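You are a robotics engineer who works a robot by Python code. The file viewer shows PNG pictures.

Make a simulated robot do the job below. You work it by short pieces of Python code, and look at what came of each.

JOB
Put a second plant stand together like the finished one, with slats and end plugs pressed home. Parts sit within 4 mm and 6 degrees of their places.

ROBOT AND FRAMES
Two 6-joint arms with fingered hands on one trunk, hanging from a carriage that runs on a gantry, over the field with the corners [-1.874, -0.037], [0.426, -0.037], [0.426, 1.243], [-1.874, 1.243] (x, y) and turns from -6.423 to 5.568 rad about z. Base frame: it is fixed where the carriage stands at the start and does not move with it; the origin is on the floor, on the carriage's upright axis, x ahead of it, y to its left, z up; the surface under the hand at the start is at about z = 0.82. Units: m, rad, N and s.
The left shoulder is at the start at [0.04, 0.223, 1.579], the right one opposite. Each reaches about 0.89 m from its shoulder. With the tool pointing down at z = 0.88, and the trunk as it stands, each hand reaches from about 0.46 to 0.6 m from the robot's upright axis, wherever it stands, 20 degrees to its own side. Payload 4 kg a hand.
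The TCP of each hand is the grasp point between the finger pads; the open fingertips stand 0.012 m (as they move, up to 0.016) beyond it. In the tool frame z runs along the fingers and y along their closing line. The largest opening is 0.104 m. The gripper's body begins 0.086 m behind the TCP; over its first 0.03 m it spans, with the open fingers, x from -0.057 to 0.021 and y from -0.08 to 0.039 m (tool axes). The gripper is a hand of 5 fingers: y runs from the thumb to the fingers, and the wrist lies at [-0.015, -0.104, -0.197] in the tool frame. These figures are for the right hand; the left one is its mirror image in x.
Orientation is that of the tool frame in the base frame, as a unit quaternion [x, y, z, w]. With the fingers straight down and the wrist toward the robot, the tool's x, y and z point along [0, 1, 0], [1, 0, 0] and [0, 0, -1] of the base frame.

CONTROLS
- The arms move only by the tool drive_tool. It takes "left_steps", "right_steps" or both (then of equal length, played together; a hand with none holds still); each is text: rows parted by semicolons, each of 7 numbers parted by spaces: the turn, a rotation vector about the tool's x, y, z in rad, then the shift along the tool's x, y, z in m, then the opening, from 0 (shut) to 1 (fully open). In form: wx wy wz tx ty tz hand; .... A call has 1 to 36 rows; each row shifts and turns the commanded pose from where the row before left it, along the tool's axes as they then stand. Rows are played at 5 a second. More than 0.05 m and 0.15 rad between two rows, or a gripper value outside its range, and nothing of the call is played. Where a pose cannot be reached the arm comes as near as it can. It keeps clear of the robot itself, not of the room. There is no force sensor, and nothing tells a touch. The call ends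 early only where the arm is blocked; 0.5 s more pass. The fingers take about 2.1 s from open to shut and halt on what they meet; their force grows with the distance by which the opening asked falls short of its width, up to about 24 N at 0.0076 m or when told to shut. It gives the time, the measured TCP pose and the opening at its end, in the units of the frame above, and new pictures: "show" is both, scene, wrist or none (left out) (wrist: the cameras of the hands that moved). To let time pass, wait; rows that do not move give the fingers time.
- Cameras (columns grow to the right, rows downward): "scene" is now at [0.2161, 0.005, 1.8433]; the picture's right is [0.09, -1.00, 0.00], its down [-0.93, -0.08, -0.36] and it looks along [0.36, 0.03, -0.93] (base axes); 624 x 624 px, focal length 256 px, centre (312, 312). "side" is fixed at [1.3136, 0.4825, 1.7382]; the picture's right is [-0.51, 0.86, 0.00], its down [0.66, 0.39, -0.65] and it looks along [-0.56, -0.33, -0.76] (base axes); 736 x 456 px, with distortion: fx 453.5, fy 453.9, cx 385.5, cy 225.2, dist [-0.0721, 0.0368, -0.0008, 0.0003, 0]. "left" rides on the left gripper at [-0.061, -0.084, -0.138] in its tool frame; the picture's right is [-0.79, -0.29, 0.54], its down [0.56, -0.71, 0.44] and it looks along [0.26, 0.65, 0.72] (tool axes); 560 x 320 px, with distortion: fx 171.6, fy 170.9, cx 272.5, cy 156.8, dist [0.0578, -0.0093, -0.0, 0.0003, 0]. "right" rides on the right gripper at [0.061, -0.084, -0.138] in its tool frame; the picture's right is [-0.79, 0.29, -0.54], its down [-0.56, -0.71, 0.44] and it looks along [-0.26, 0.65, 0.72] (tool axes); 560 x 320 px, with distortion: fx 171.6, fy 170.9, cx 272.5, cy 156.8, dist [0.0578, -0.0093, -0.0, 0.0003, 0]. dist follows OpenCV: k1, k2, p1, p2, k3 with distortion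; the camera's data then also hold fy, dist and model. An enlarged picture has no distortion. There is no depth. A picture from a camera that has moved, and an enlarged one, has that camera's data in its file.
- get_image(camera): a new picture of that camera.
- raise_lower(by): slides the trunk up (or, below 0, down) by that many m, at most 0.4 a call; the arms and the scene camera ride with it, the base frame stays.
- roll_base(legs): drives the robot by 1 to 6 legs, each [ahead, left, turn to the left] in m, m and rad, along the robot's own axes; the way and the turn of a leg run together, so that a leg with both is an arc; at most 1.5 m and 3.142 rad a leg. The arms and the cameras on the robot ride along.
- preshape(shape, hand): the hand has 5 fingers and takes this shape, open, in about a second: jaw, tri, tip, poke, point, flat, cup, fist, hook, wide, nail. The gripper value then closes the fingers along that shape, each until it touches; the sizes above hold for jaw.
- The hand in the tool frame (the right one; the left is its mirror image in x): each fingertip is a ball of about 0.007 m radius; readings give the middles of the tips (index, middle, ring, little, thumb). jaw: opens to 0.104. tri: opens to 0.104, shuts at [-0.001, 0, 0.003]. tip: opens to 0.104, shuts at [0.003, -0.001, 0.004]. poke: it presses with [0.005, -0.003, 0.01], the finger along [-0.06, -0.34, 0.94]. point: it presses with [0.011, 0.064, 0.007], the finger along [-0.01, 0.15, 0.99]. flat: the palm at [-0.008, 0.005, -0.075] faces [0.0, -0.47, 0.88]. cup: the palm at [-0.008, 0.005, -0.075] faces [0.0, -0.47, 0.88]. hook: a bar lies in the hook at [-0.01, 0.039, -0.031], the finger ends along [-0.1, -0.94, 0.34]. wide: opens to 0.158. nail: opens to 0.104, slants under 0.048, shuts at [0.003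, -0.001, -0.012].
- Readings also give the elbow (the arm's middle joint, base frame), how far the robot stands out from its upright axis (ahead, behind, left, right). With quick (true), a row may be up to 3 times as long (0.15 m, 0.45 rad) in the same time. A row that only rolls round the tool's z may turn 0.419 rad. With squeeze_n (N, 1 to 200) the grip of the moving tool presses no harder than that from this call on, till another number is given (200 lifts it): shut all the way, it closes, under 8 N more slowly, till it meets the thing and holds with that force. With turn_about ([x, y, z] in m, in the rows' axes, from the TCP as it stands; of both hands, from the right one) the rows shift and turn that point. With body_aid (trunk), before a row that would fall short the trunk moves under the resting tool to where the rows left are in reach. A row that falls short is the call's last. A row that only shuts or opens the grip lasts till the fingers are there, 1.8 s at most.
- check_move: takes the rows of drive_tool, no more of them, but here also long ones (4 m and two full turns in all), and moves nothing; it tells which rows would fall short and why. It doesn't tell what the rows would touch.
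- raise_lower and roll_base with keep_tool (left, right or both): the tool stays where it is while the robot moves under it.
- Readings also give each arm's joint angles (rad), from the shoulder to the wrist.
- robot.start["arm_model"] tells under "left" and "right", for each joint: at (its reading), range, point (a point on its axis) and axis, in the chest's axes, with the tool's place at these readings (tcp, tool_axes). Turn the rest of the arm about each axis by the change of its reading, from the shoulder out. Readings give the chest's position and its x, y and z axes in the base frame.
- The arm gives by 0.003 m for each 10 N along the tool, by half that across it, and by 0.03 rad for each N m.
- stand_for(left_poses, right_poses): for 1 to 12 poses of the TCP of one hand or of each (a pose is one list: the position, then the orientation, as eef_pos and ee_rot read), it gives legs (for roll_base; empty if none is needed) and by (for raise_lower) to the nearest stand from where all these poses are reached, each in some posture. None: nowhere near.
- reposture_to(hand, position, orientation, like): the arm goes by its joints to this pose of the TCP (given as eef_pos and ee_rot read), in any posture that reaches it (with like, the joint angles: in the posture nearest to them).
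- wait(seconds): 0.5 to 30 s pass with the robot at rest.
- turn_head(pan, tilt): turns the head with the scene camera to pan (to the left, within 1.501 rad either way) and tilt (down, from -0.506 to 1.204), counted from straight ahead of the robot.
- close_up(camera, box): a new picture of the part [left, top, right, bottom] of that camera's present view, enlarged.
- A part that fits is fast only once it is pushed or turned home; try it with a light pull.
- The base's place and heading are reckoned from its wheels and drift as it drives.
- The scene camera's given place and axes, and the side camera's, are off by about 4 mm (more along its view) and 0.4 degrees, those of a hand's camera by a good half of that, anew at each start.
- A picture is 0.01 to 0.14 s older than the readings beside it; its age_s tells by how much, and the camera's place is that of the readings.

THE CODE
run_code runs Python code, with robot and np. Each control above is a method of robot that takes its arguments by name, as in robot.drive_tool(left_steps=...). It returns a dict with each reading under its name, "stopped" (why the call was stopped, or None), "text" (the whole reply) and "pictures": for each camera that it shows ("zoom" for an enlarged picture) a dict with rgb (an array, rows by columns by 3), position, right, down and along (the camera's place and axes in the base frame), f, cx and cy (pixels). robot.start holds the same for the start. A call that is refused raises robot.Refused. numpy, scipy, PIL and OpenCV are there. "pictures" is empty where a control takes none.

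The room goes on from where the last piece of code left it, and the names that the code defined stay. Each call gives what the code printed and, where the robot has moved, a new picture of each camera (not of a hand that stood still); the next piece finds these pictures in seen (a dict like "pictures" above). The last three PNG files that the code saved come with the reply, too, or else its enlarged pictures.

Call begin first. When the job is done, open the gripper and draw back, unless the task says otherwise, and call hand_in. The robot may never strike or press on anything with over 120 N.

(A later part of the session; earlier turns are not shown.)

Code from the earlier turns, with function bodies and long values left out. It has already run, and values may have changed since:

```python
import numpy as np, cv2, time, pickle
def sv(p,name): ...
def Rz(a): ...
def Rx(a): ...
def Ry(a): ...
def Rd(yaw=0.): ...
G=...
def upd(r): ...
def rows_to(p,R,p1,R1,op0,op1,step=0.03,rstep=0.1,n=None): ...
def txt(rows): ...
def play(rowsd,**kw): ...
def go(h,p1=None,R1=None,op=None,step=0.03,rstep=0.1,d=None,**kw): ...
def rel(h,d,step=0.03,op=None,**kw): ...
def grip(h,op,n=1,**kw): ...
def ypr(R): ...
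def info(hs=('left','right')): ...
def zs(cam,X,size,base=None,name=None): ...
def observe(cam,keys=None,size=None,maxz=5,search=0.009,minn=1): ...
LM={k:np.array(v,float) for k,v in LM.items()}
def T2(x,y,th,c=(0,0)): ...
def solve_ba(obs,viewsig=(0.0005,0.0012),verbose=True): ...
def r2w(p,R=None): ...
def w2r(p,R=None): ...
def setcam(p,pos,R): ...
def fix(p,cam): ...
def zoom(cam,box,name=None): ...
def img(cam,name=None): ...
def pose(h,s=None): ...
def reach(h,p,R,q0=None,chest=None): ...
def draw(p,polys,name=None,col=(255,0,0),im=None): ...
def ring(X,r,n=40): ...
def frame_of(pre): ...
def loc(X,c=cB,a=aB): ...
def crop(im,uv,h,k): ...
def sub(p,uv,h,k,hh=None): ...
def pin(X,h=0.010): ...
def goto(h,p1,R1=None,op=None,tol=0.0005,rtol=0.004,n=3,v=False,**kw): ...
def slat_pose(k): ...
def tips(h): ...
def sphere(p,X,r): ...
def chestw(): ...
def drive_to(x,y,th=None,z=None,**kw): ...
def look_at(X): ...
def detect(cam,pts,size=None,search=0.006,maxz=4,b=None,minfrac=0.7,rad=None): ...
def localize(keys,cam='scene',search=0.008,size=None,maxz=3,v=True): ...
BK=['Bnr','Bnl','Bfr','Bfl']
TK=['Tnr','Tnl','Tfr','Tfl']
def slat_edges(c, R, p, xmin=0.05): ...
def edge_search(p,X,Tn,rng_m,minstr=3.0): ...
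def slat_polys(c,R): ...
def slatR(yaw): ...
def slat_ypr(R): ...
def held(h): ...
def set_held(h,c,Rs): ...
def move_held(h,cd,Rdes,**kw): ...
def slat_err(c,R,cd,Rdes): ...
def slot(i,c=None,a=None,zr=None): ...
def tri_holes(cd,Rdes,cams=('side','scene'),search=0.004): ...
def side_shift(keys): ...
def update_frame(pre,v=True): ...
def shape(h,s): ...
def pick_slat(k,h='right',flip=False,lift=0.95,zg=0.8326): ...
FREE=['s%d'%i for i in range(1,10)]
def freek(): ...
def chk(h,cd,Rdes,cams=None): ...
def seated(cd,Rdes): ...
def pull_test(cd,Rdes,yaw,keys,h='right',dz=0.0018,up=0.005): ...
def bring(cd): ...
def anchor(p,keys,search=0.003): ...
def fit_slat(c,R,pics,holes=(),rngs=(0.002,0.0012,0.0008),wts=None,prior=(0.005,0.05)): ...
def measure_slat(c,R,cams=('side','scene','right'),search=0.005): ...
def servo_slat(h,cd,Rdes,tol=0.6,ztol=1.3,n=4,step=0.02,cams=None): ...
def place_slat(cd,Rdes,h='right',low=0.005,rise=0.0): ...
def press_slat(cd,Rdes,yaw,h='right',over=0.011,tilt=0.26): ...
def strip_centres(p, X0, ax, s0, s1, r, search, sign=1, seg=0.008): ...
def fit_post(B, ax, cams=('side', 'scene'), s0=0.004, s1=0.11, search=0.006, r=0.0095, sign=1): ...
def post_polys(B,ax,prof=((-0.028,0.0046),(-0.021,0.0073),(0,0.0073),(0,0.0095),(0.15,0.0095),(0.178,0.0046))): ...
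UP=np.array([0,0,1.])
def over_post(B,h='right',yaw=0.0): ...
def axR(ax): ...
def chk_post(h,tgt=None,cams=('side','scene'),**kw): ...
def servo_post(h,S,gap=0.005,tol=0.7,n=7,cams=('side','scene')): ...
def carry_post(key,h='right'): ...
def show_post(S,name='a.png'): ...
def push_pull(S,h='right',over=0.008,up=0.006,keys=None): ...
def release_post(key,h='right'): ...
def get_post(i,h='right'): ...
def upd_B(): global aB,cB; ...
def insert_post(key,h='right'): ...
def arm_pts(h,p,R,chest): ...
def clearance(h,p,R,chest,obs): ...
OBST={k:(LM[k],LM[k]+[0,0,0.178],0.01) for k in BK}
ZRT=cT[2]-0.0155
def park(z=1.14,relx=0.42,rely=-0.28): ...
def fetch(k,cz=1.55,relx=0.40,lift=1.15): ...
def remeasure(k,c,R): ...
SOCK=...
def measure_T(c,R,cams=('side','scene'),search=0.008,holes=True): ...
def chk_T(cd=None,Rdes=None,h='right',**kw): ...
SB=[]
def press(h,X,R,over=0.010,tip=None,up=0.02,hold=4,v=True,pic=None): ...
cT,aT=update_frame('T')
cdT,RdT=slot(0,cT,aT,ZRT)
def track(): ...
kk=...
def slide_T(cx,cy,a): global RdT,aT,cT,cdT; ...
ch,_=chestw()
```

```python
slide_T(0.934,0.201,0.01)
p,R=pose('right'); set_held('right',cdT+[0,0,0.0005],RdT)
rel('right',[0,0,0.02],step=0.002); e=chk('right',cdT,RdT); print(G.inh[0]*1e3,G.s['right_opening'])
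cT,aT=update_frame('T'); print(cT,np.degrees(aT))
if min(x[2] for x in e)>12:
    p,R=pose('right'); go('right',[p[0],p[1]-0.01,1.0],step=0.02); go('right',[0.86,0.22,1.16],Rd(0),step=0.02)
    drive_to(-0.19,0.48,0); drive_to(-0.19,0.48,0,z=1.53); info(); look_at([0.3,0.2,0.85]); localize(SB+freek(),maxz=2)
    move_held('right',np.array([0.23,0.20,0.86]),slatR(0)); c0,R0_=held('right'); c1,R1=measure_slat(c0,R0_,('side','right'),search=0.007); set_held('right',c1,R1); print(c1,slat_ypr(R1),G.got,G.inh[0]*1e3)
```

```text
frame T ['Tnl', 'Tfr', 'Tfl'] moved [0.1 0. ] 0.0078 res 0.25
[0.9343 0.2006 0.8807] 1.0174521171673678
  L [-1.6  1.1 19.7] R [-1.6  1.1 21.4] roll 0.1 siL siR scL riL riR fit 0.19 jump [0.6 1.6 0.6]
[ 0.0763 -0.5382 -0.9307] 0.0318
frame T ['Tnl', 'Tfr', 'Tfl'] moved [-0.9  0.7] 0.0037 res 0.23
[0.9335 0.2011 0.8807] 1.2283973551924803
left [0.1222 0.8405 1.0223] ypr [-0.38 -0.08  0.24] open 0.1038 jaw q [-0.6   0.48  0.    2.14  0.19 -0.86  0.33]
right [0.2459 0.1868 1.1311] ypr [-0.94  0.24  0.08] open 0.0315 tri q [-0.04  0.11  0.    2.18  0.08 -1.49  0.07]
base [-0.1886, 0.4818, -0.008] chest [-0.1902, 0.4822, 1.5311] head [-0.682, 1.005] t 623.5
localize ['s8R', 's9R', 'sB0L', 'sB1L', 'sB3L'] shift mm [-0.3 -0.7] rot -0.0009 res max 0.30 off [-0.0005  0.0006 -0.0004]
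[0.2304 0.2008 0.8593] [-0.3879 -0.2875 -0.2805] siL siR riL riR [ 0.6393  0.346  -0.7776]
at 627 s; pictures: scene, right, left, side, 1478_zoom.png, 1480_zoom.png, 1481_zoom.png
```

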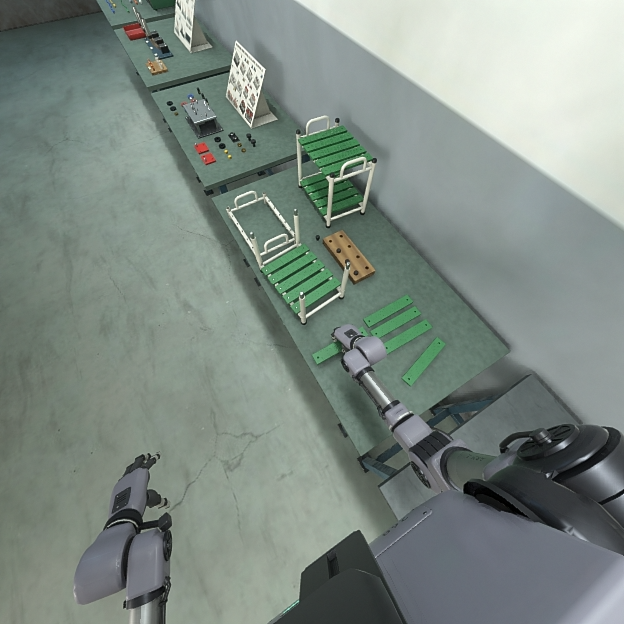

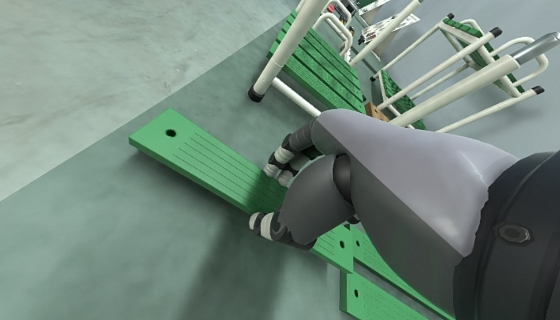

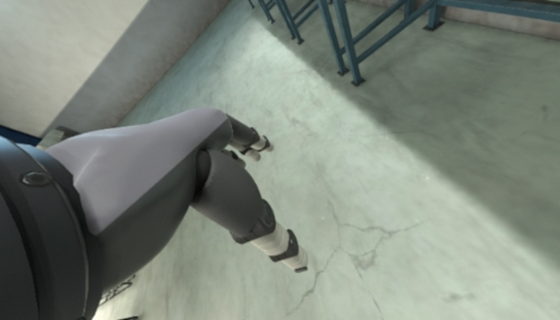

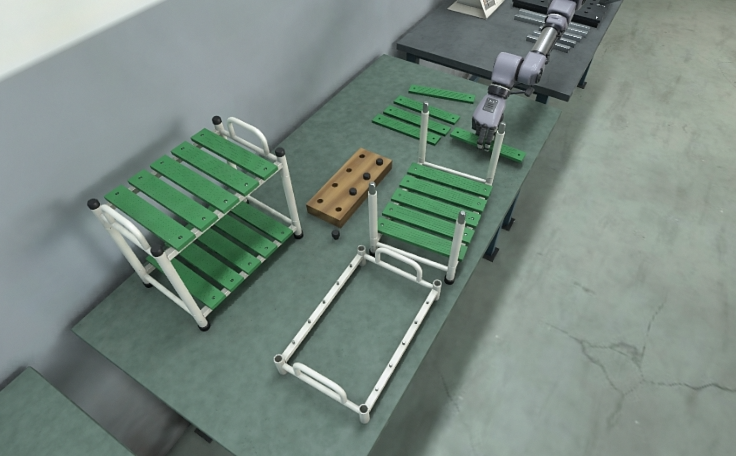

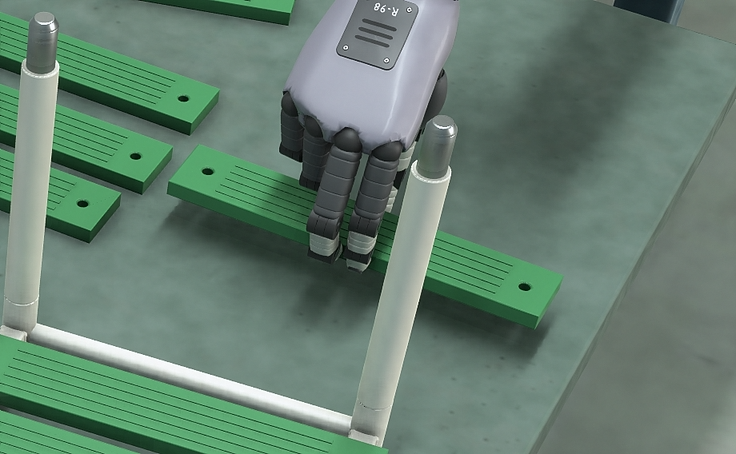

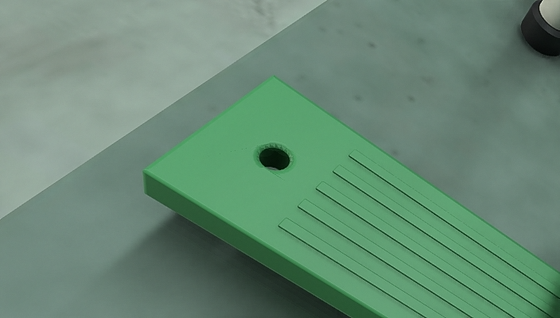

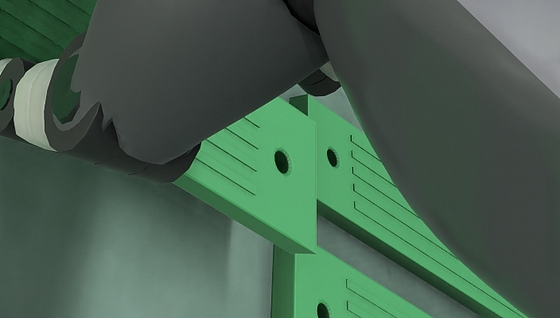

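```python
move_held('right',np.array([0.23,0.20,0.8322]),slatR(0),step=0.006); grip('right',0.52); rel('right',[0,0,0.05],step=0.01)
LM['s5L'],LM['s5R']=np.array([0.23,0.30,0.83]),np.array([0.23,0.10,0.83])
D=detect('side',{k:LM[k] for k in ('s5L','s5R')},search=0.006,minfrac=0.5,rad=0.0036)
for k in D: LM[k]=D[k]['X']
print(list(D),LM['s5L'],LM['s5R']); FREE.insert(0,'s5')
go('right',[0.23,0.20,1.15],Rd(0))
cd,Rdes=slot(-1)
for off in (0.087,-0.087):
    out=[]; P=cd+Rdes@[off,0,0]
    for yaw in (-0.9,-0.6,-0.3,0,0.3,0.6,0.9):
      for bx,by in ((0.12,0.46),(0.12,0.55),(0.2,0.46),(0.2,0.55),(0.2,0.38),(0.1,0.38),(0.25,0.6)):
            R=Rd(yaw)@Rx(-0.2); w=9
            for dz in (0,0.05,0.12,0.2,0.27):
                q,e,o=clearance('right',P+[0,0,dz],R,[bx,by,1.55,0],OBST); k=min(o,key=o.get)
                if dz==0: q0=q
                if o[k]<w: w=o[k]; kk=k
                if e>1e-3 or q[1]<-0.17 or abs(q[5])<0.25 or q[3]<0.55: w=-9
            out.append((w,kk,yaw,bx,by,q0))
    out.sort(key=lambda r:-r[0]); print(off,P)
    for r in out[:6]: print('  ',*r)
```

```text
['s5L', 's5R'] [0.2295 0.2994 0.83  ] [0.231  0.0997 0.83  ]
0.087 [0.5002 0.2692 0.8827]
   0.01 Bnl 0.9 0.12 0.46 [-0.13  0.11  0.    1.45  0.96 -0.92 -1.31]
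   0.01 Bnl 0.9 0.12 0.55 [-0.1   0.32  0.    1.35  1.22 -0.92 -1.41]
   -0.016 Bnl 0.6 0.12 0.46 [-0.22  0.03  0.    1.52  0.77 -0.69 -1.03]
   -0.016 Bnl 0.6 0.12 0.55 [-0.21  0.26  0.    1.47  1.05 -0.68 -1.1 ]
   -0.016 Bnl 0.6 0.2 0.55 [-0.43  0.3   0.    1.62  1.12 -0.6  -1.13]
   -0.017 Bnl -0.6 0.25 0.6 [-0.57  0.07  0.    1.38 -1.37 -0.43  1.85]
-0.087 [0.5198 0.0963 0.8827]
   0.003 Bnr -0.6 0.12 0.46 [-0.19  0.09  0.    1.16 -1.02 -0.45  1.47]
   0.003 Bnr -0.6 0.12 0.55 [-0.16  0.26  0.    1.06 -0.87 -0.35  1.48]
   0.003 Bnr -0.6 0.2 0.46 [-0.4   0.12  0.    1.3  -1.12 -0.43  1.63]
   0.003 Bnr -0.6 0.2 0.55 [-0.38  0.31  0.    1.21 -1.03 -0.34  1.72]
   -0.013 Bnr 0.6 0.12 0.55 [ 0.05  0.57  0.    0.94  1.65 -0.83 -1.58]
   -0.013 Bnr 0.9 0.12 0.46 [ 0.05  0.46  0.    1.08  1.44 -0.99 -1.59]
at 634 s; pictures: scene, right, side, 1487_zoom.png
```

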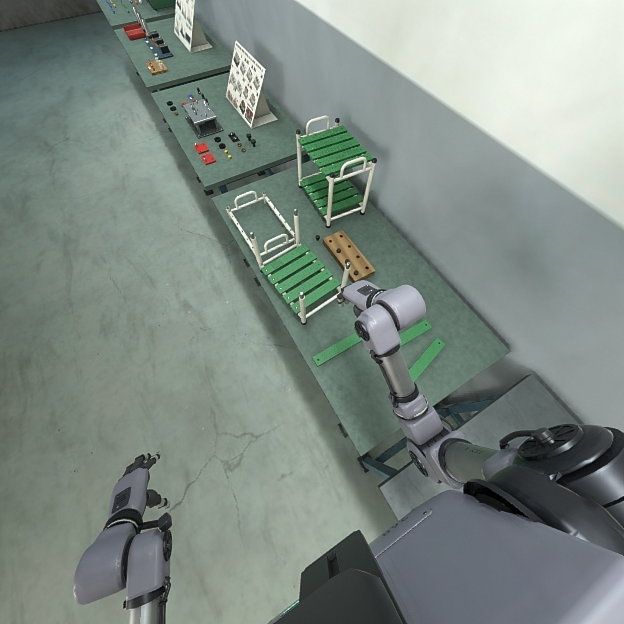

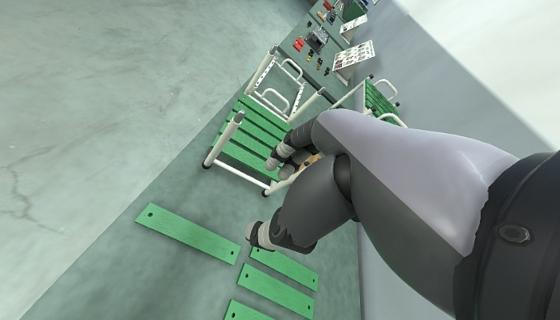

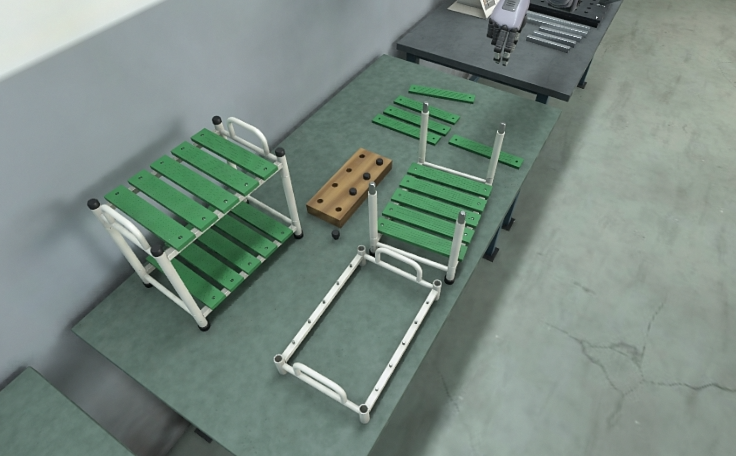

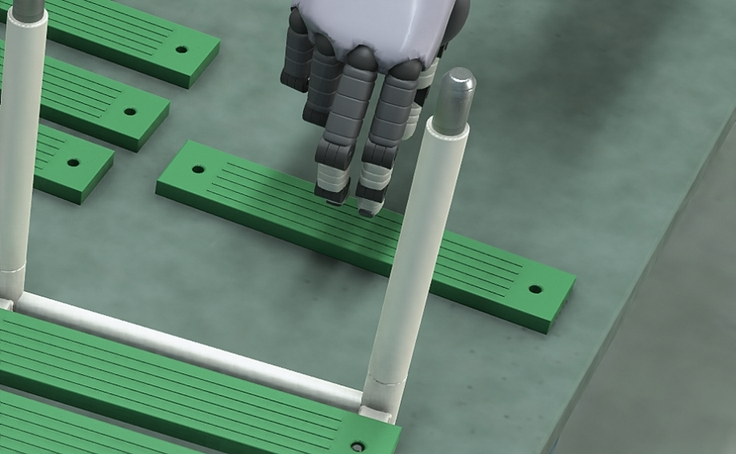

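```python
def search_press(Ps,h,yaws,stands,tilt=0.2,top=6):
    out=[]
    for yaw in yaws:
      for ch in stands:
        R=Rd(yaw)@Rx(-tilt); w=9; qs=[]
        for P in Ps:
            for dz in (0,0.06,0.13,0.21):
                if w<0: break
                q,e,o=clearance(h,P+[0,0,dz],R,ch,OBST); k=min(o,key=o.get)
                if dz==0: qs.append(q)
                if o[k]<w: w=o[k]; kk=k
                if e>1e-3 or q[1]<-0.17 or abs(q[5])<0.25 or abs(q[5])>1.9 or q[3]<0.55: w=-9
        if w>0: out.append((w,kk,yaw,np.round(ch,2),*qs))
    out.sort(key=lambda r:-r[0])
    for r in out[:top]: print('  ',h,*r)
Ps=[cd+Rdes@[s*0.087,0,0] for s in (1,-1)]
search_press(Ps,'right',(-1.3,-1.5,-1.7),[[bx,by,1.53,th] for bx in (0.33,0.42) for by in (0.6,0.68,0.76) for th in (-0.6,-0.8,-1.0)])
search_press(Ps,'left',(-1.5,-1.7,-1.9,-2.1),[[bx,by,1.53,th] for bx in (0.2,0.3,0.4) for by in (0.6,0.68) for th in (-1.57,-1.9)])
```

```text
right 0.041 Bnl -1.7 [ 0.42  0.76  1.53 -0.6 ] [-0.24 -0.03  0.    1.29 -1.06 -0.9   1.72] [ 0.13  0.2   0.    0.85 -0.84 -0.75  1.68]
   right 0.024 Bnl -1.5 [ 0.42  0.76  1.53 -0.6 ] [-0.3   0.01  0.    1.34 -1.05 -0.74  1.61] [ 0.07  0.24  0.    0.91 -0.8  -0.59  1.54]
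   right 0.003 Bnl -1.3 [ 0.42  0.76  1.53 -0.6 ] [-0.35  0.06  0.    1.37 -1.   -0.57  1.49] [ 0.02  0.28  0.    0.95 -0.72 -0.43  1.37]
   left 0.056 Bnl -2.1 [ 0.2   0.6   1.53 -1.57] [-0.39  0.33  0.    1.65  1.02 -0.59 -0.96] [ 0.15  0.28  0.    1.13  1.04 -0.72 -1.08]
   left 0.056 Bnl -2.1 [ 0.3   0.6   1.53 -1.57] [-0.4   0.04  0.    1.71  0.7  -0.65 -0.93] [ 0.1   0.07  0.    1.24  0.73 -0.69 -0.93]
   left 0.056 Bnl -2.1 [ 0.3   0.6   1.53 -1.9 ] [-0.65  0.19  0.    1.76  0.59 -0.29 -0.52] [-0.22  0.33  0.    1.46  0.77 -0.45 -0.55]
   left 0.056 Bnl -2.1 [ 0.3   0.68  1.53 -1.57] [-0.18  0.03  0.    1.54  0.67 -0.69 -0.89] [ 0.41  0.06  0.    0.82  0.83 -0.62 -1.08]
   left 0.056 Bnl -2.1 [ 0.3   0.68  1.53 -1.9 ] [-0.46  0.24  0.    1.66  0.6  -0.38 -0.46] [ 0.03  0.35  0.    1.2   0.89 -0.5  -0.7 ]
   left 0.056 Bnl -2.1 [ 0.4   0.68  1.53 -1.9 ] [-0.37 -0.03  0.    1.64  0.32 -0.45 -0.45] [ 0.09  0.13  0.    1.2   0.54 -0.49 -0.52]
at 634 s; pictures: none, as the robot has not moved
```

```python
park(1.16); drive_to(-0.19,0.76,0); drive_to(0.42,0.76,-0.6); info(); look_at([0.6,0.15,0.88]); localize(SB+TK+freek(),maxz=2,search=0.012)
ch,th=chestw(); chs=[*ch,th]; R=Rd(-1.8)@Rx(-0.2)
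for P in Ps:
    for dz in (0,0.05,0.12,0.2,0.27):
        q,e,o=clearance('right',P+[0,0,dz],R,chs,OBST); k=min(o,key=o.get); print(dz,q,e,k,o[k])
shape('right','poke'); G.op['right']=0.0; grip('right',0.0)
r=go('right',Ps[0]+[0.0,-0.03,0.25],R,rstep=0.12); info('right')
```

```text
left [0.8821 0.8773 1.0212] ypr [-35.    -0.     0.26] open 0.1038 jaw q [-0.6   0.47  0.    2.14  0.18 -0.87  0.33]
right [0.6125 0.2898 1.159 ] ypr [-34.48  -0.37   0.45] open 0.0538 tri q [-0.04  0.05  0.    2.28  0.04 -1.6   0.03]
base [0.4167, 0.7596, -0.611] chest [0.4204, 0.7581, 1.5301] head [-0.518, 1.129] t 642.5
localize ['s5R', 's6L', 's6R', 's7L', 's7R', 's8L', 's8R', 's9L', 's9R', 'sB2L', 'sB3L', 'Tnr', 'Tnl'] shift mm [1.1 1.1] rot -0.0001 res max 0.33 off [ 0.0006  0.0017 -0.0004]
0 [-0.21 -0.05  0.    1.27 -1.06 -0.98  1.77] 0.0 Bnl 0.045
0.05 [-0.26 -0.07  0.    1.49 -0.99 -1.07  1.6 ] 0.0 Bnl 0.045
0.12 [-0.29 -0.11  0.    1.75 -0.94 -1.2   1.39] 0.0 Bnl 0.045
0.2 [-0.27 -0.15  0.    2.   -0.91 -1.36  1.15] 0.0 Bnl 0.077
0.27 [-0.19 -0.19  0.    2.18 -0.92 -1.51  0.94] 0.0 Bnl 0.13
0 [ 0.18  0.18  0.    0.8  -0.86 -0.82  1.74] 0.0 Bnr 0.054
0.05 [ 0.1   0.2   0.    1.09 -0.72 -0.98  1.55] 0.0 Bnr 0.054
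0.12 [ 0.05  0.23  0.    1.39 -0.6  -1.18  1.38] 0.0 Bnr 0.054
0.2 [ 0.05  0.27  0.    1.65 -0.52 -1.39  1.23] 0.0 Bnr 0.084
0.27 [ 0.1   0.32  0.    1.82 -0.46 -1.58  1.13] 0.0 Bnl 0.105
right [0.4992 0.2382 1.1348] ypr [-103.19  -11.44    0.05] open 0.0 poke q [-0.17 -0.05  0.    2.1  -0.82 -1.53  1.04]
base [0.4167, 0.7596, -0.611] chest [0.4204, 0.7582, 1.5301] head [-0.677, 1.058] t 648.5
at 648 s; pictures: scene, right, left, side, 1496_zoom.png, 1497_zoom.png
```

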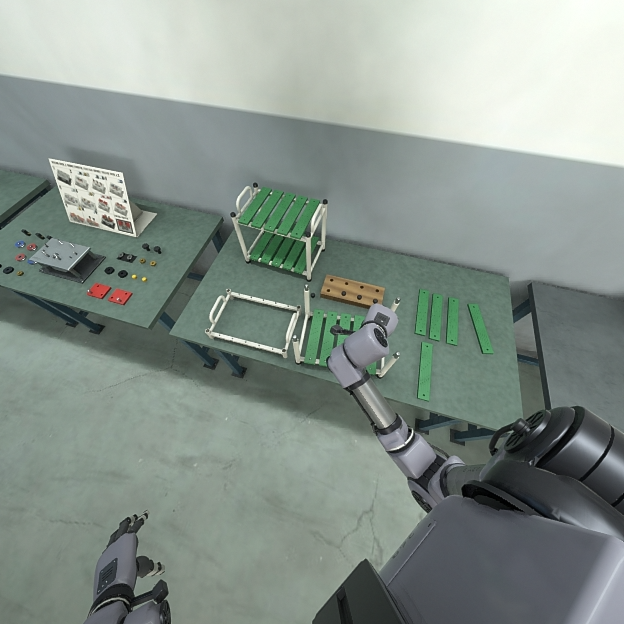

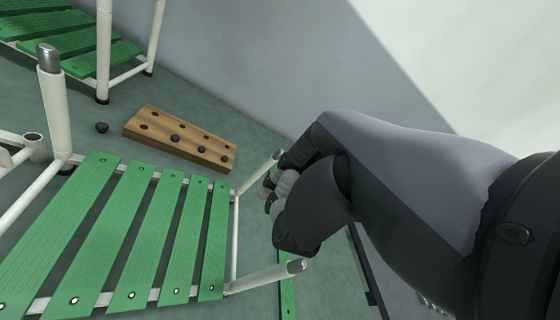

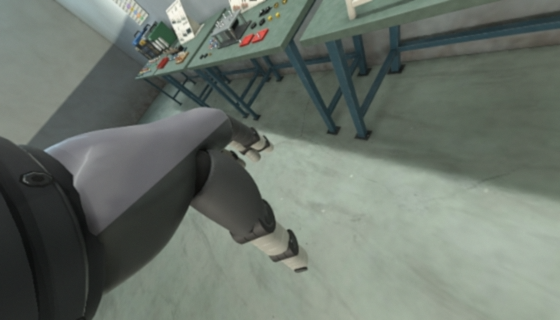

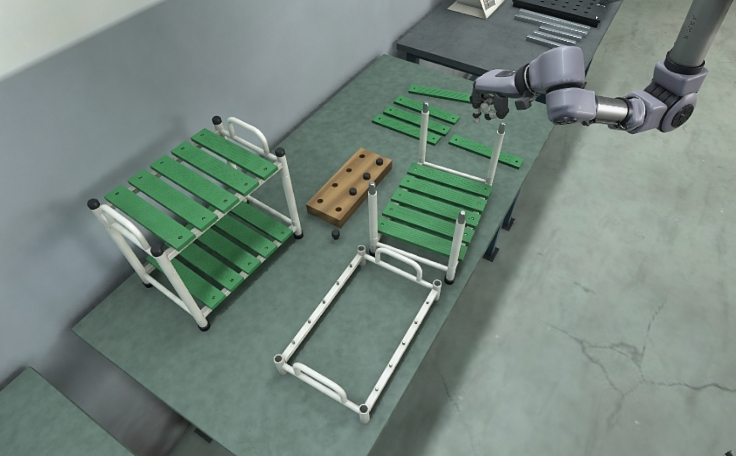

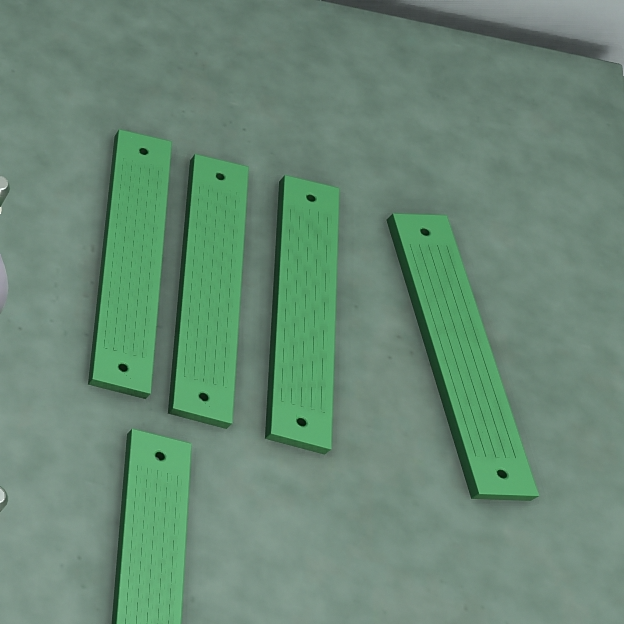

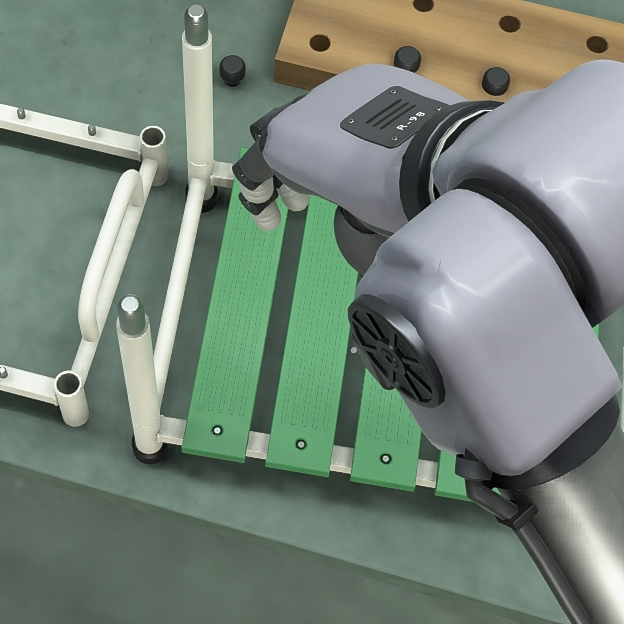

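```python
pic=[]
go('right',Ps[0]+[0,-0.01,0.06],R,step=0.02)
for s in (1,-1): press('right',cd+Rdes@[s*0.085,0,-0.0005],R,over=0.011,pic=pic)
go('right',cd+[0,0,0.06],R,step=0.02); go('right',cd+[0,0.02,0.27],R,step=0.025)
sv(np.hstack(pic),'a.png'); upd_B()
for i in range(-2,3): seated(*slot(i))
for k in BK:
    B,ax,n,m=fit_post(LM[k],UP); print(k,((B-LM[k])*1e3).round(1),np.degrees(ax[:2]).round(2),n,'top',((B+0.178*ax-LM[k])*1e3).round(1))
```

```text
press dev [-0.5 -3.5 -1.9] F~30 tip [0.0055, -0.0017, 0.0017] []
  press dev [-0.6 -5.1 -1.6] F~31 tip [0.0048, -0.0033, 0.0018] []
B moved [0.1 0.1] 0.0003 5 res 0.43
seated? {'sL': array([-0.4, -0.3]), 'sR': array([0.2, 0. ])}
seated? {'sL': array([ 0.2, -0.2]), 'sR': array([-0.3, -0. ])}
seated? {'sL': array([-0.1, -0.1]), 'sR': array([-0.2,  0. ])}
seated? {'sL': array([-0.4, -0.1]), 'sR': array([-0.4, -0. ])}
seated? {'sR': array([-0.4, -0.1])}
Bnr [-1.5 -0.9  0. ] [10.01  4.6 ] [13, 3] top [ 29.6  13.4 174.7]
Bnl [ 0.1 -0.3  0. ] [0.07 0.06] [13, 9] top [  0.3  -0.1 178. ]
Bfr [-0.5 -0.4  0. ] [-0.02  0.02] [13, 13] top [ -0.6  -0.4 178. ]
Bfl [-0.5 -0.2  0. ] [0.26 0.08] [13, 2] top [  0.3   0.1 178. ]
at 666 s; pictures: scene, right, side, a.png
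```

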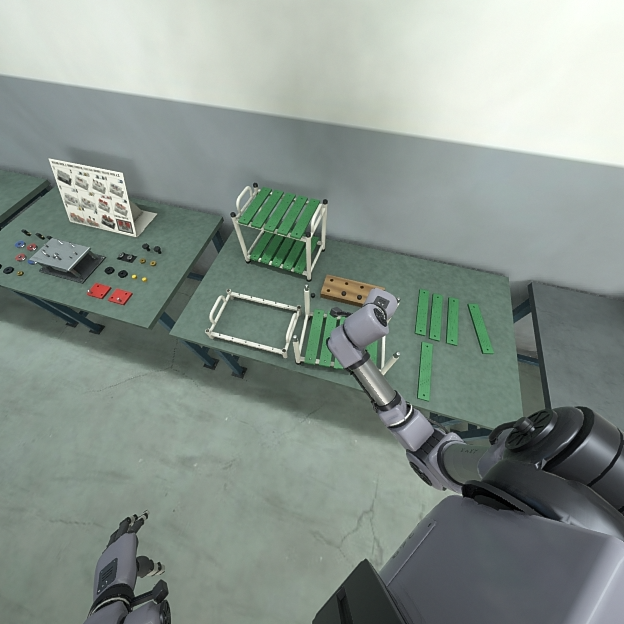

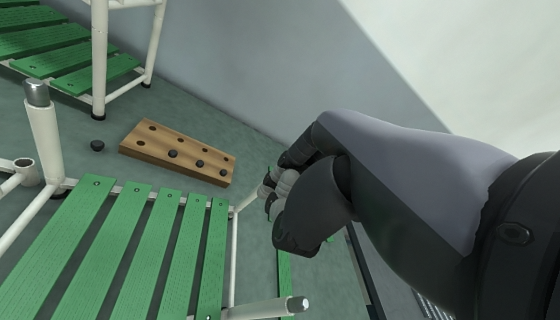

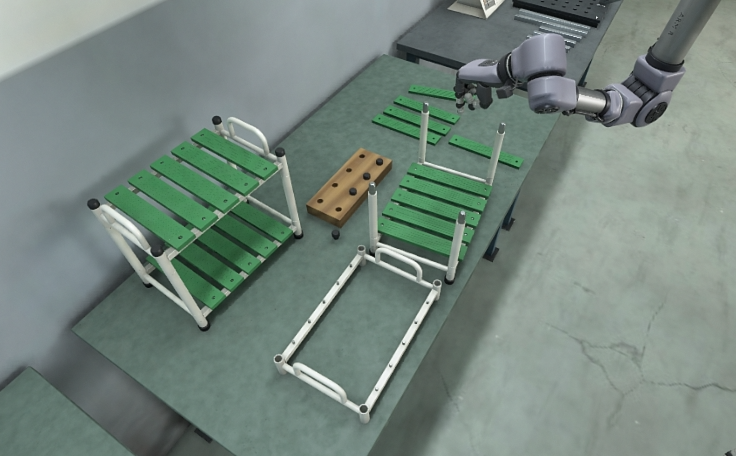

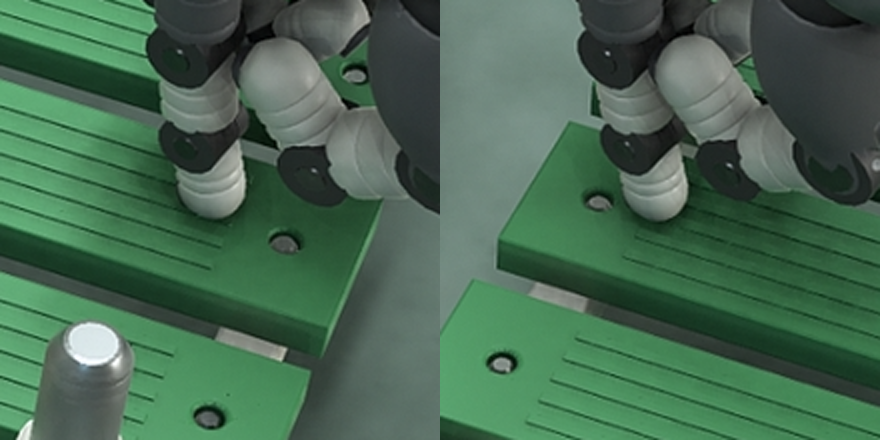

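```python
def go2(PL,RL,PR,RR,step=0.03,rstep=0.1,op=None,**kw):
    tg={'left':(np.array(PL,float),RL),'right':(np.array(PR,float),RR)}; n=1
    for h,(P,R) in tg.items(): n=max(n,len(rows_to(*pose(h),P,R,0,0,step,rstep)))
    r=play({h:rows_to(*pose(h),P,R,G.op[h] if op is None else op,G.op[h] if op is None else op,n=n) for h,(P,R) in tg.items()},**kw)
    bad=[l for l in r['text'].split('\n') if 'short by' in l or 'block' in l]
    if bad: print(bad)
    return not bad
upd(robot.raise_lower(by=0.08)); ch,th=chestw(); Q=Rz(th)
go2(ch+Q@[0.45,0.30,-0.39],Rd(th),ch+Q@[0.45,-0.28,-0.39],Rd(th),rstep=0.12); info()
drive_to(0.42,0.76,0.0); drive_to(0.30,0.20,0.0); look_at([0.85,0.2,0.88]); localize(SB+TK,maxz=2,search=0.012)
cT,aT=update_frame('T'); print(cT,np.degrees(aT))
shape('left','tri'); shape('right','tri')
ch,th=chestw()
RL,RR=Rd(aT-np.pi/2),Rd(aT+np.pi/2)
rowsL=rows_to(*pose('left'),ch+[0.51,0.14,-0.47],RL,0.45,0.45,n=16); rowsR=rows_to(*pose('right'),ch+[0.51,-0.14,-0.47],RR,0.45,0.45,n=16)
print(robot.check_move(left_steps=txt(rowsL),right_steps=txt(rowsR))['text']); info()
```

```text
left [0.9621 0.7493 1.2212] ypr [-34.84   0.21  -0.15] open 0.1038 jaw q [-0.    0.15  0.    2.17  0.12 -1.52  0.09]
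right [0.6311 0.2727 1.221 ] ypr [-34.49  -0.26   0.25] open 0.0 poke q [ 0.    0.06  0.    2.17  0.06 -1.52  0.03]
base [0.4167, 0.7596, -0.611] chest [0.4211, 0.7579, 1.6104] head [-0.677, 1.058] t 670.2
localize ['sB3L', 'Tnl', 'Tfr', 'Tfl'] shift mm [-2.  -0.7] rot 0.0006 res max 0.38 off [-0.0012  0.0004  0.0002]
frame T ['Tnr', 'Tnl', 'Tfr', 'Tfl'] moved [0.1 0.1] 0.0001 res 0.24
[0.9336 0.2012 0.8807] 1.232265698004029
every row is in reach
left fingertips at the last pose, as now bent (base frame): [[0.8, 0.284, 1.138], [0.821, 0.283, 1.137], [0.836, 0.349, 1.196], [0.852, 0.353, 1.203], [0.809, 0.402, 1.139]]
right fingertips at the last pose, as now bent (base frame): [[0.797, 0.119, 1.138], [0.818, 0.118, 1.137], [0.835, 0.054, 1.196], [0.851, 0.052, 1.203], [0.81, 0.004, 1.138]]
left [0.7481 0.5021 1.2203] ypr [ 0.09  0.24 -0.08] open 0.1039 tri q [-0.01  0.16  0.    2.17  0.13 -1.52  0.09]
right [ 0.7498 -0.0775  1.222 ] ypr [ 0.5  -0.24  0.24] open 0.0946 tri q [ 0.01  0.06  0.    2.17  0.05 -1.53  0.03]
base [0.2972, 0.2009, 0.004] chest [0.3003, 0.2014, 1.6103] head [-0.005, 1.157] t 678.8
at 679 s; pictures: scene, right, left, side, 1552_zoom.png, 1554_zoom.png, 1555_zoom.png
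```

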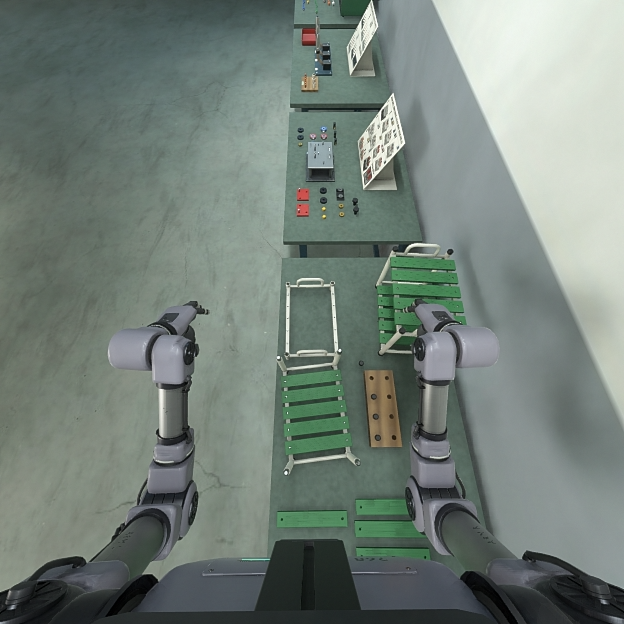

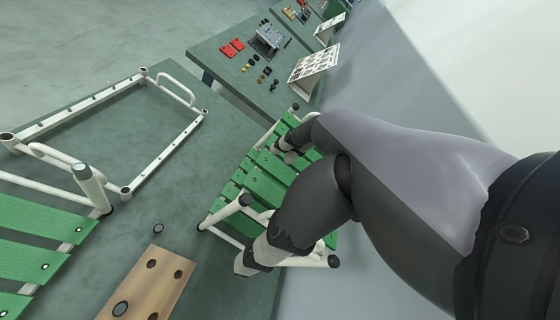

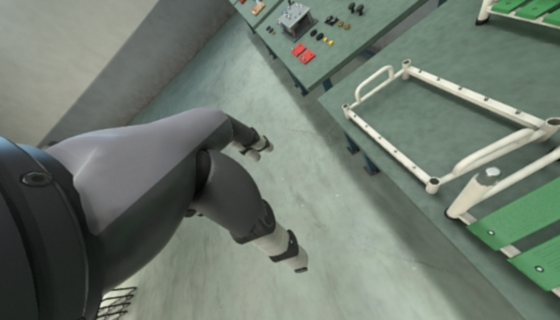

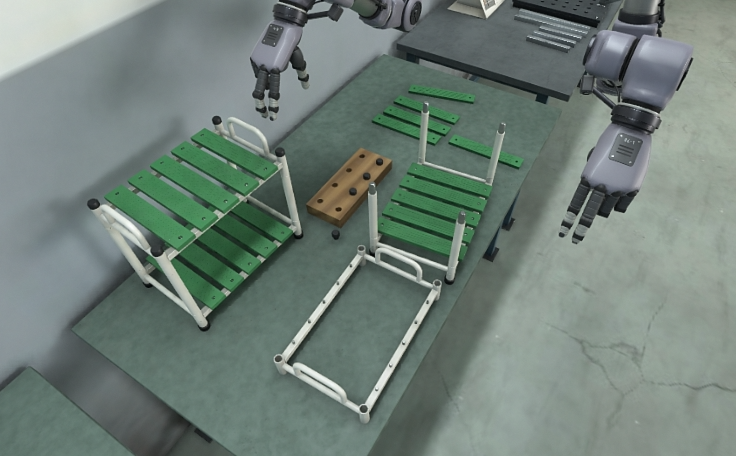

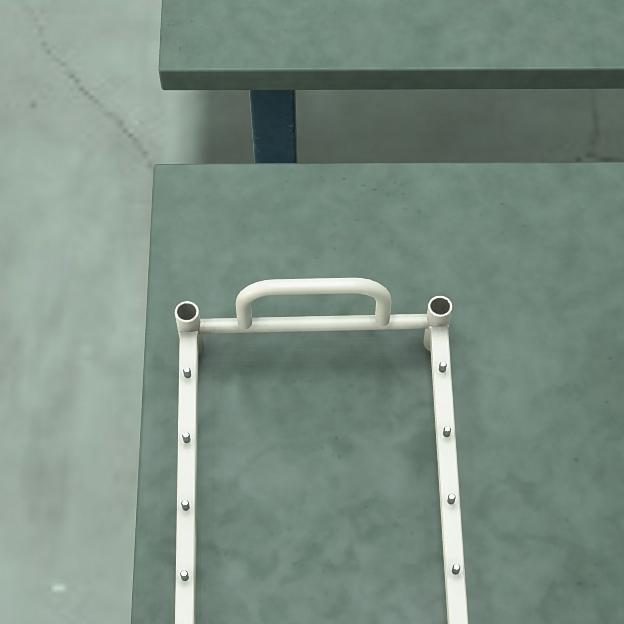

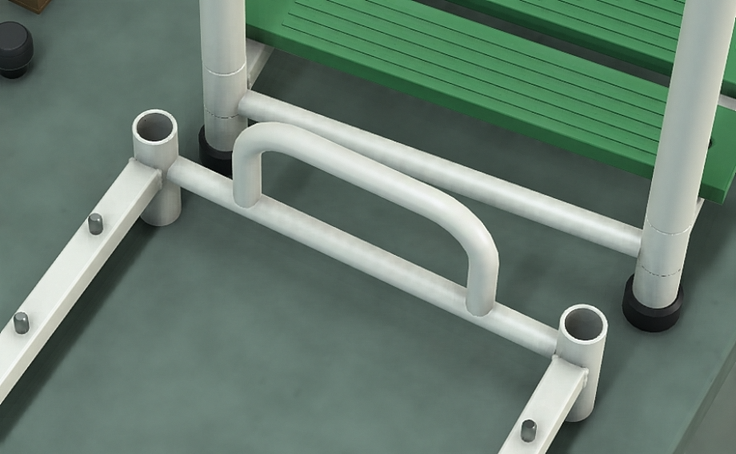

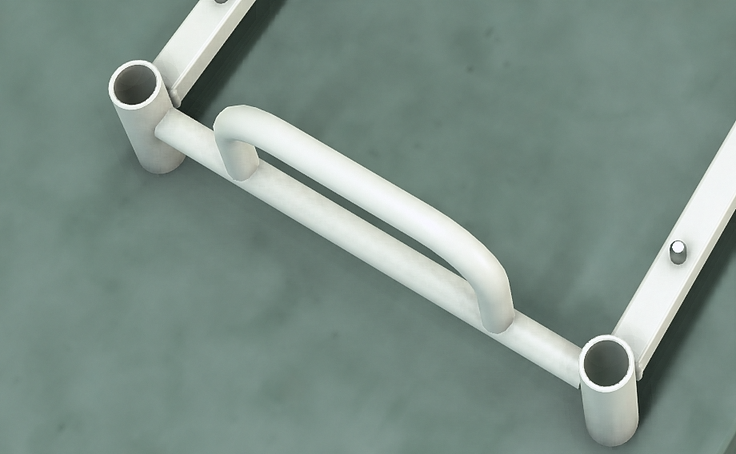

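```python
ok=go2(ch+[0.51,0.125,-0.43],RL,ch+[0.51,-0.125,-0.43],RR,rstep=0.1,op=0.42); info()
if ok:
    ok=go2(ch+[0.51,0.10,-0.47],RL,ch+[0.51,-0.10,-0.47],RR)
    drive_to(0.423,0.198,0.0); upd(robot.raise_lower(by=-0.12)); info()
    look_at([0.88,0.2,0.88]); localize(SB+TK,maxz=2)
    GP={h:cT+Rz(aT)@[0,s*0.1,0.860-cT[2]] for h,s in (('left',1),('right',-1))}
    ch,th=chestw()
    for h,R in (('left',RL),('right',RR)):
        for dz in (0.1,0.06,0):
            q,e,o=clearance(h,GP[h]+[0,0,dz],R,[*ch,th],OBST); k=min(o,key=o.get); print(h,dz,q,e,k,o[k])
    go2(GP['left']+[0,0,0.07],RL,GP['right']+[0,0,0.07],RR,step=0.02); info()
z=zs('side',[0.8,0.1,1.05],330,None,'a.png'); z=zs('scene',[0.8,0.15,1.0],240,None,'b.png')
```

```text
left [0.8078 0.3281 1.1825] ypr [-89.07   0.23   0.23] open 0.0433 tri q [ 0.44 -0.11  0.    1.56  0.57 -1.9  -1.29]
right [0.8077 0.0781 1.1797] ypr [91.62 -0.11 -0.  ] open 0.0413 tri q [ 0.45 -0.11  0.    1.54  0.59 -1.92 -1.32]
base [0.2972, 0.2009, 0.004] chest [0.3001, 0.2014, 1.6103] head [-0.005, 1.157] t 684.7
left [0.9323 0.2961 1.021 ] ypr [-88.73  -0.23  -0.  ] open 0.0433 tri q [ 0.42 -0.16  0.    1.44  0.51 -1.78 -1.35]
right [0.9344 0.0947 1.0231] ypr [90.93 -0.11 -0.  ] open 0.0413 tri q [ 0.44 -0.16  0.    1.42  0.52 -1.8  -1.39]
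base [0.4246, 0.1967, -0.003] chest [0.4221, 0.1956, 1.4903] head [-0.005, 1.157] t 688.9
localize ['Tnr', 'Tnl', 'sB2L'] shift mm [-0.4  0.1] rot 0.0001 res max 0.28 off [-0.0016  0.0004  0.0003]
left 0.1 [ 0.42 -0.13  0.    1.25  0.52 -1.62 -1.46] 0.0001 Bfl 0.05
left 0.06 [ 0.45 -0.12  0.    1.09  0.54 -1.5  -1.53] 0.0 Bfl 0.044
left 0 [ 0.56 -0.1   0.    0.71  0.59 -1.27 -1.68] 0.0 Bfl 0.048
right 0.1 [ 0.46 -0.15  0.    1.19  0.51 -1.62 -1.49] 0.0 Fshelf 0.054
right 0.06 [ 0.49 -0.14  0.    1.02  0.52 -1.49 -1.57] 0.0 Fshelf 0.035
right 0 [ 0.63 -0.12  0.    0.58  0.58 -1.24 -1.73] 0.0 Fshelf 0.037
left [0.9327 0.302  0.9311] ypr [-88.72  -0.23  -0.12] open 0.0433 tri q [ 0.44 -0.12  0.    1.13  0.54 -1.53 -1.51]
right [0.9339 0.1029 0.9283] ypr [90.94 -0.11 -0.  ] open 0.0413 tri q [ 0.46 -0.14  0.    1.08  0.52 -1.52 -1.54]
base [0.4246, 0.1967, -0.003] chest [0.4219, 0.1957, 1.4903] head [0.009, 1.194] t 692.1
at 692 s; pictures: scene, right, left, side, a.png, b.png
```

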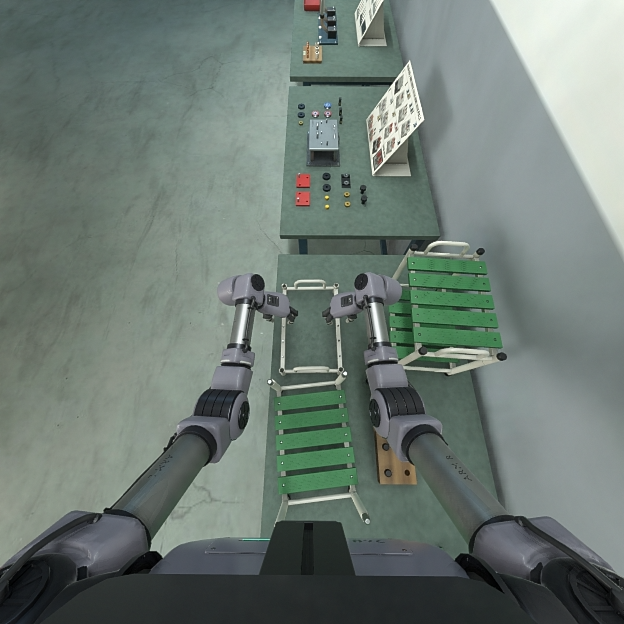

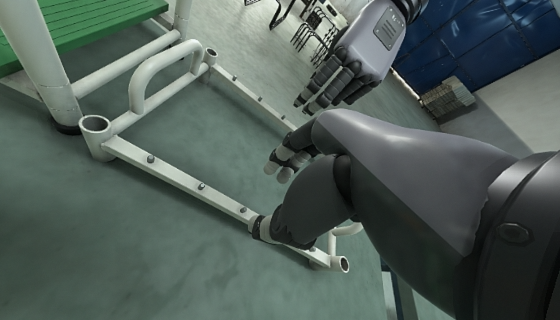

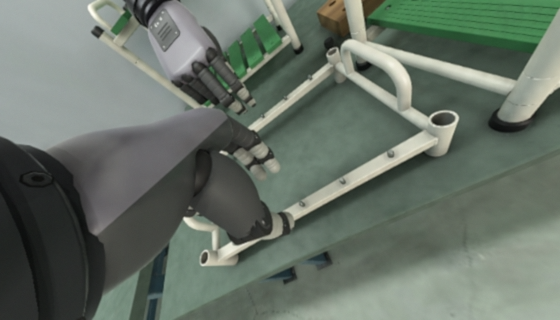

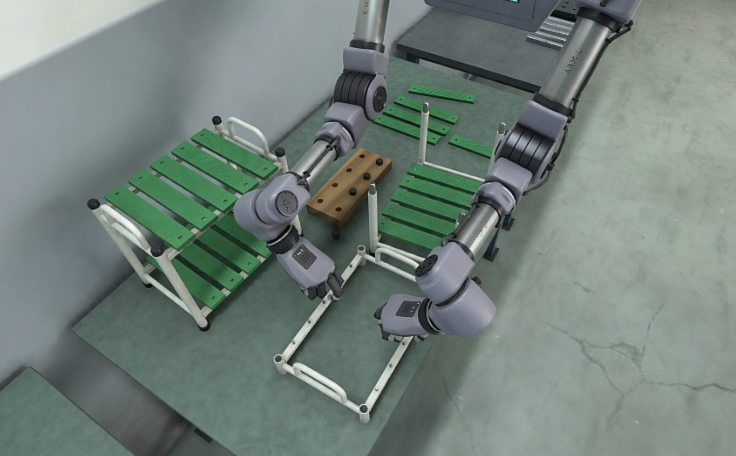

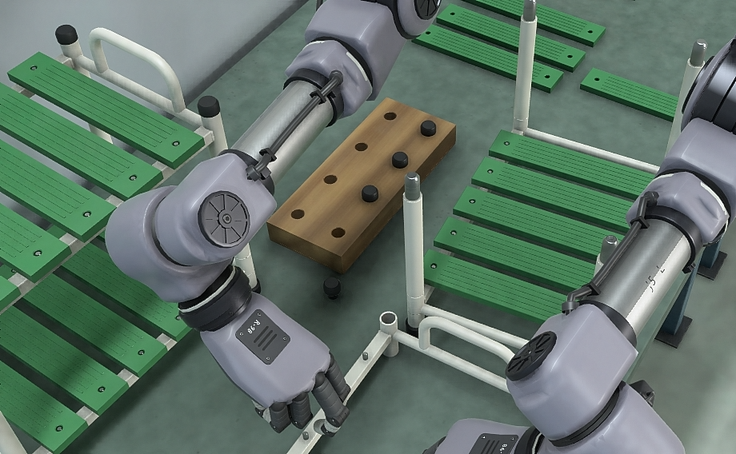

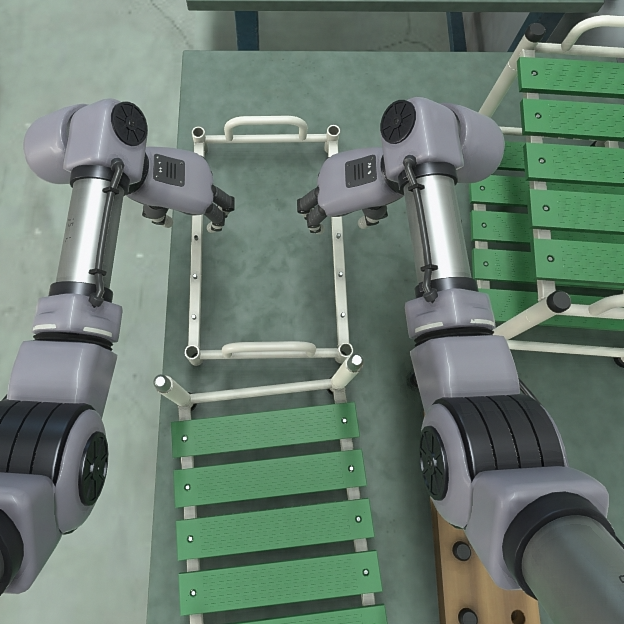

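```python
go2(GP['left']+[0,0,0.03],RL,GP['right']+[0,0,0.03],RR,step=0.01,op=0.36)
z=zs('scene',[0.93,-0.06,1.09],104,None,'a.png')
ok=go2(GP['left'],RL,GP['right'],RR,step=0.008); go2(GP['left'],RL,GP['right'],RR,step=0.008)
for h in GP: print(h,(pose(h)[0]-GP[h])*1e3,ypr(pose(h)[1]))
z=zs('scene',[0.93,-0.06,1.09],104,None,'b.png')
a=zs('left',GP['left'],150); b=zs('right',GP['right'],150); sv(np.hstack([a['rgb'],b['rgb']]),'c.png'); info()
```

```text
left [0.7534 1.1333 1.    ] [-88.6067  -0.2346   0.4555]
right [0.8192 0.8885 1.3   ] [91.2796 -0.1146 -0.0013]
left [0.9322 0.3023 0.861 ] ypr [-88.61  -0.23   0.46] open 0.0382 tri q [ 0.55 -0.1   0.    0.73  0.59 -1.27 -1.67]
right [0.9366 0.1021 0.8613] ypr [91.28 -0.11 -0.  ] open 0.0364 tri q [ 0.62 -0.12  0.    0.59  0.59 -1.24 -1.73]
base [0.4246, 0.1967, -0.003] chest [0.422, 0.1956, 1.4903] head [0.009, 1.194] t 695.4
at 695 s; pictures: scene, right, left, side, a.png, b.png, c.png
```

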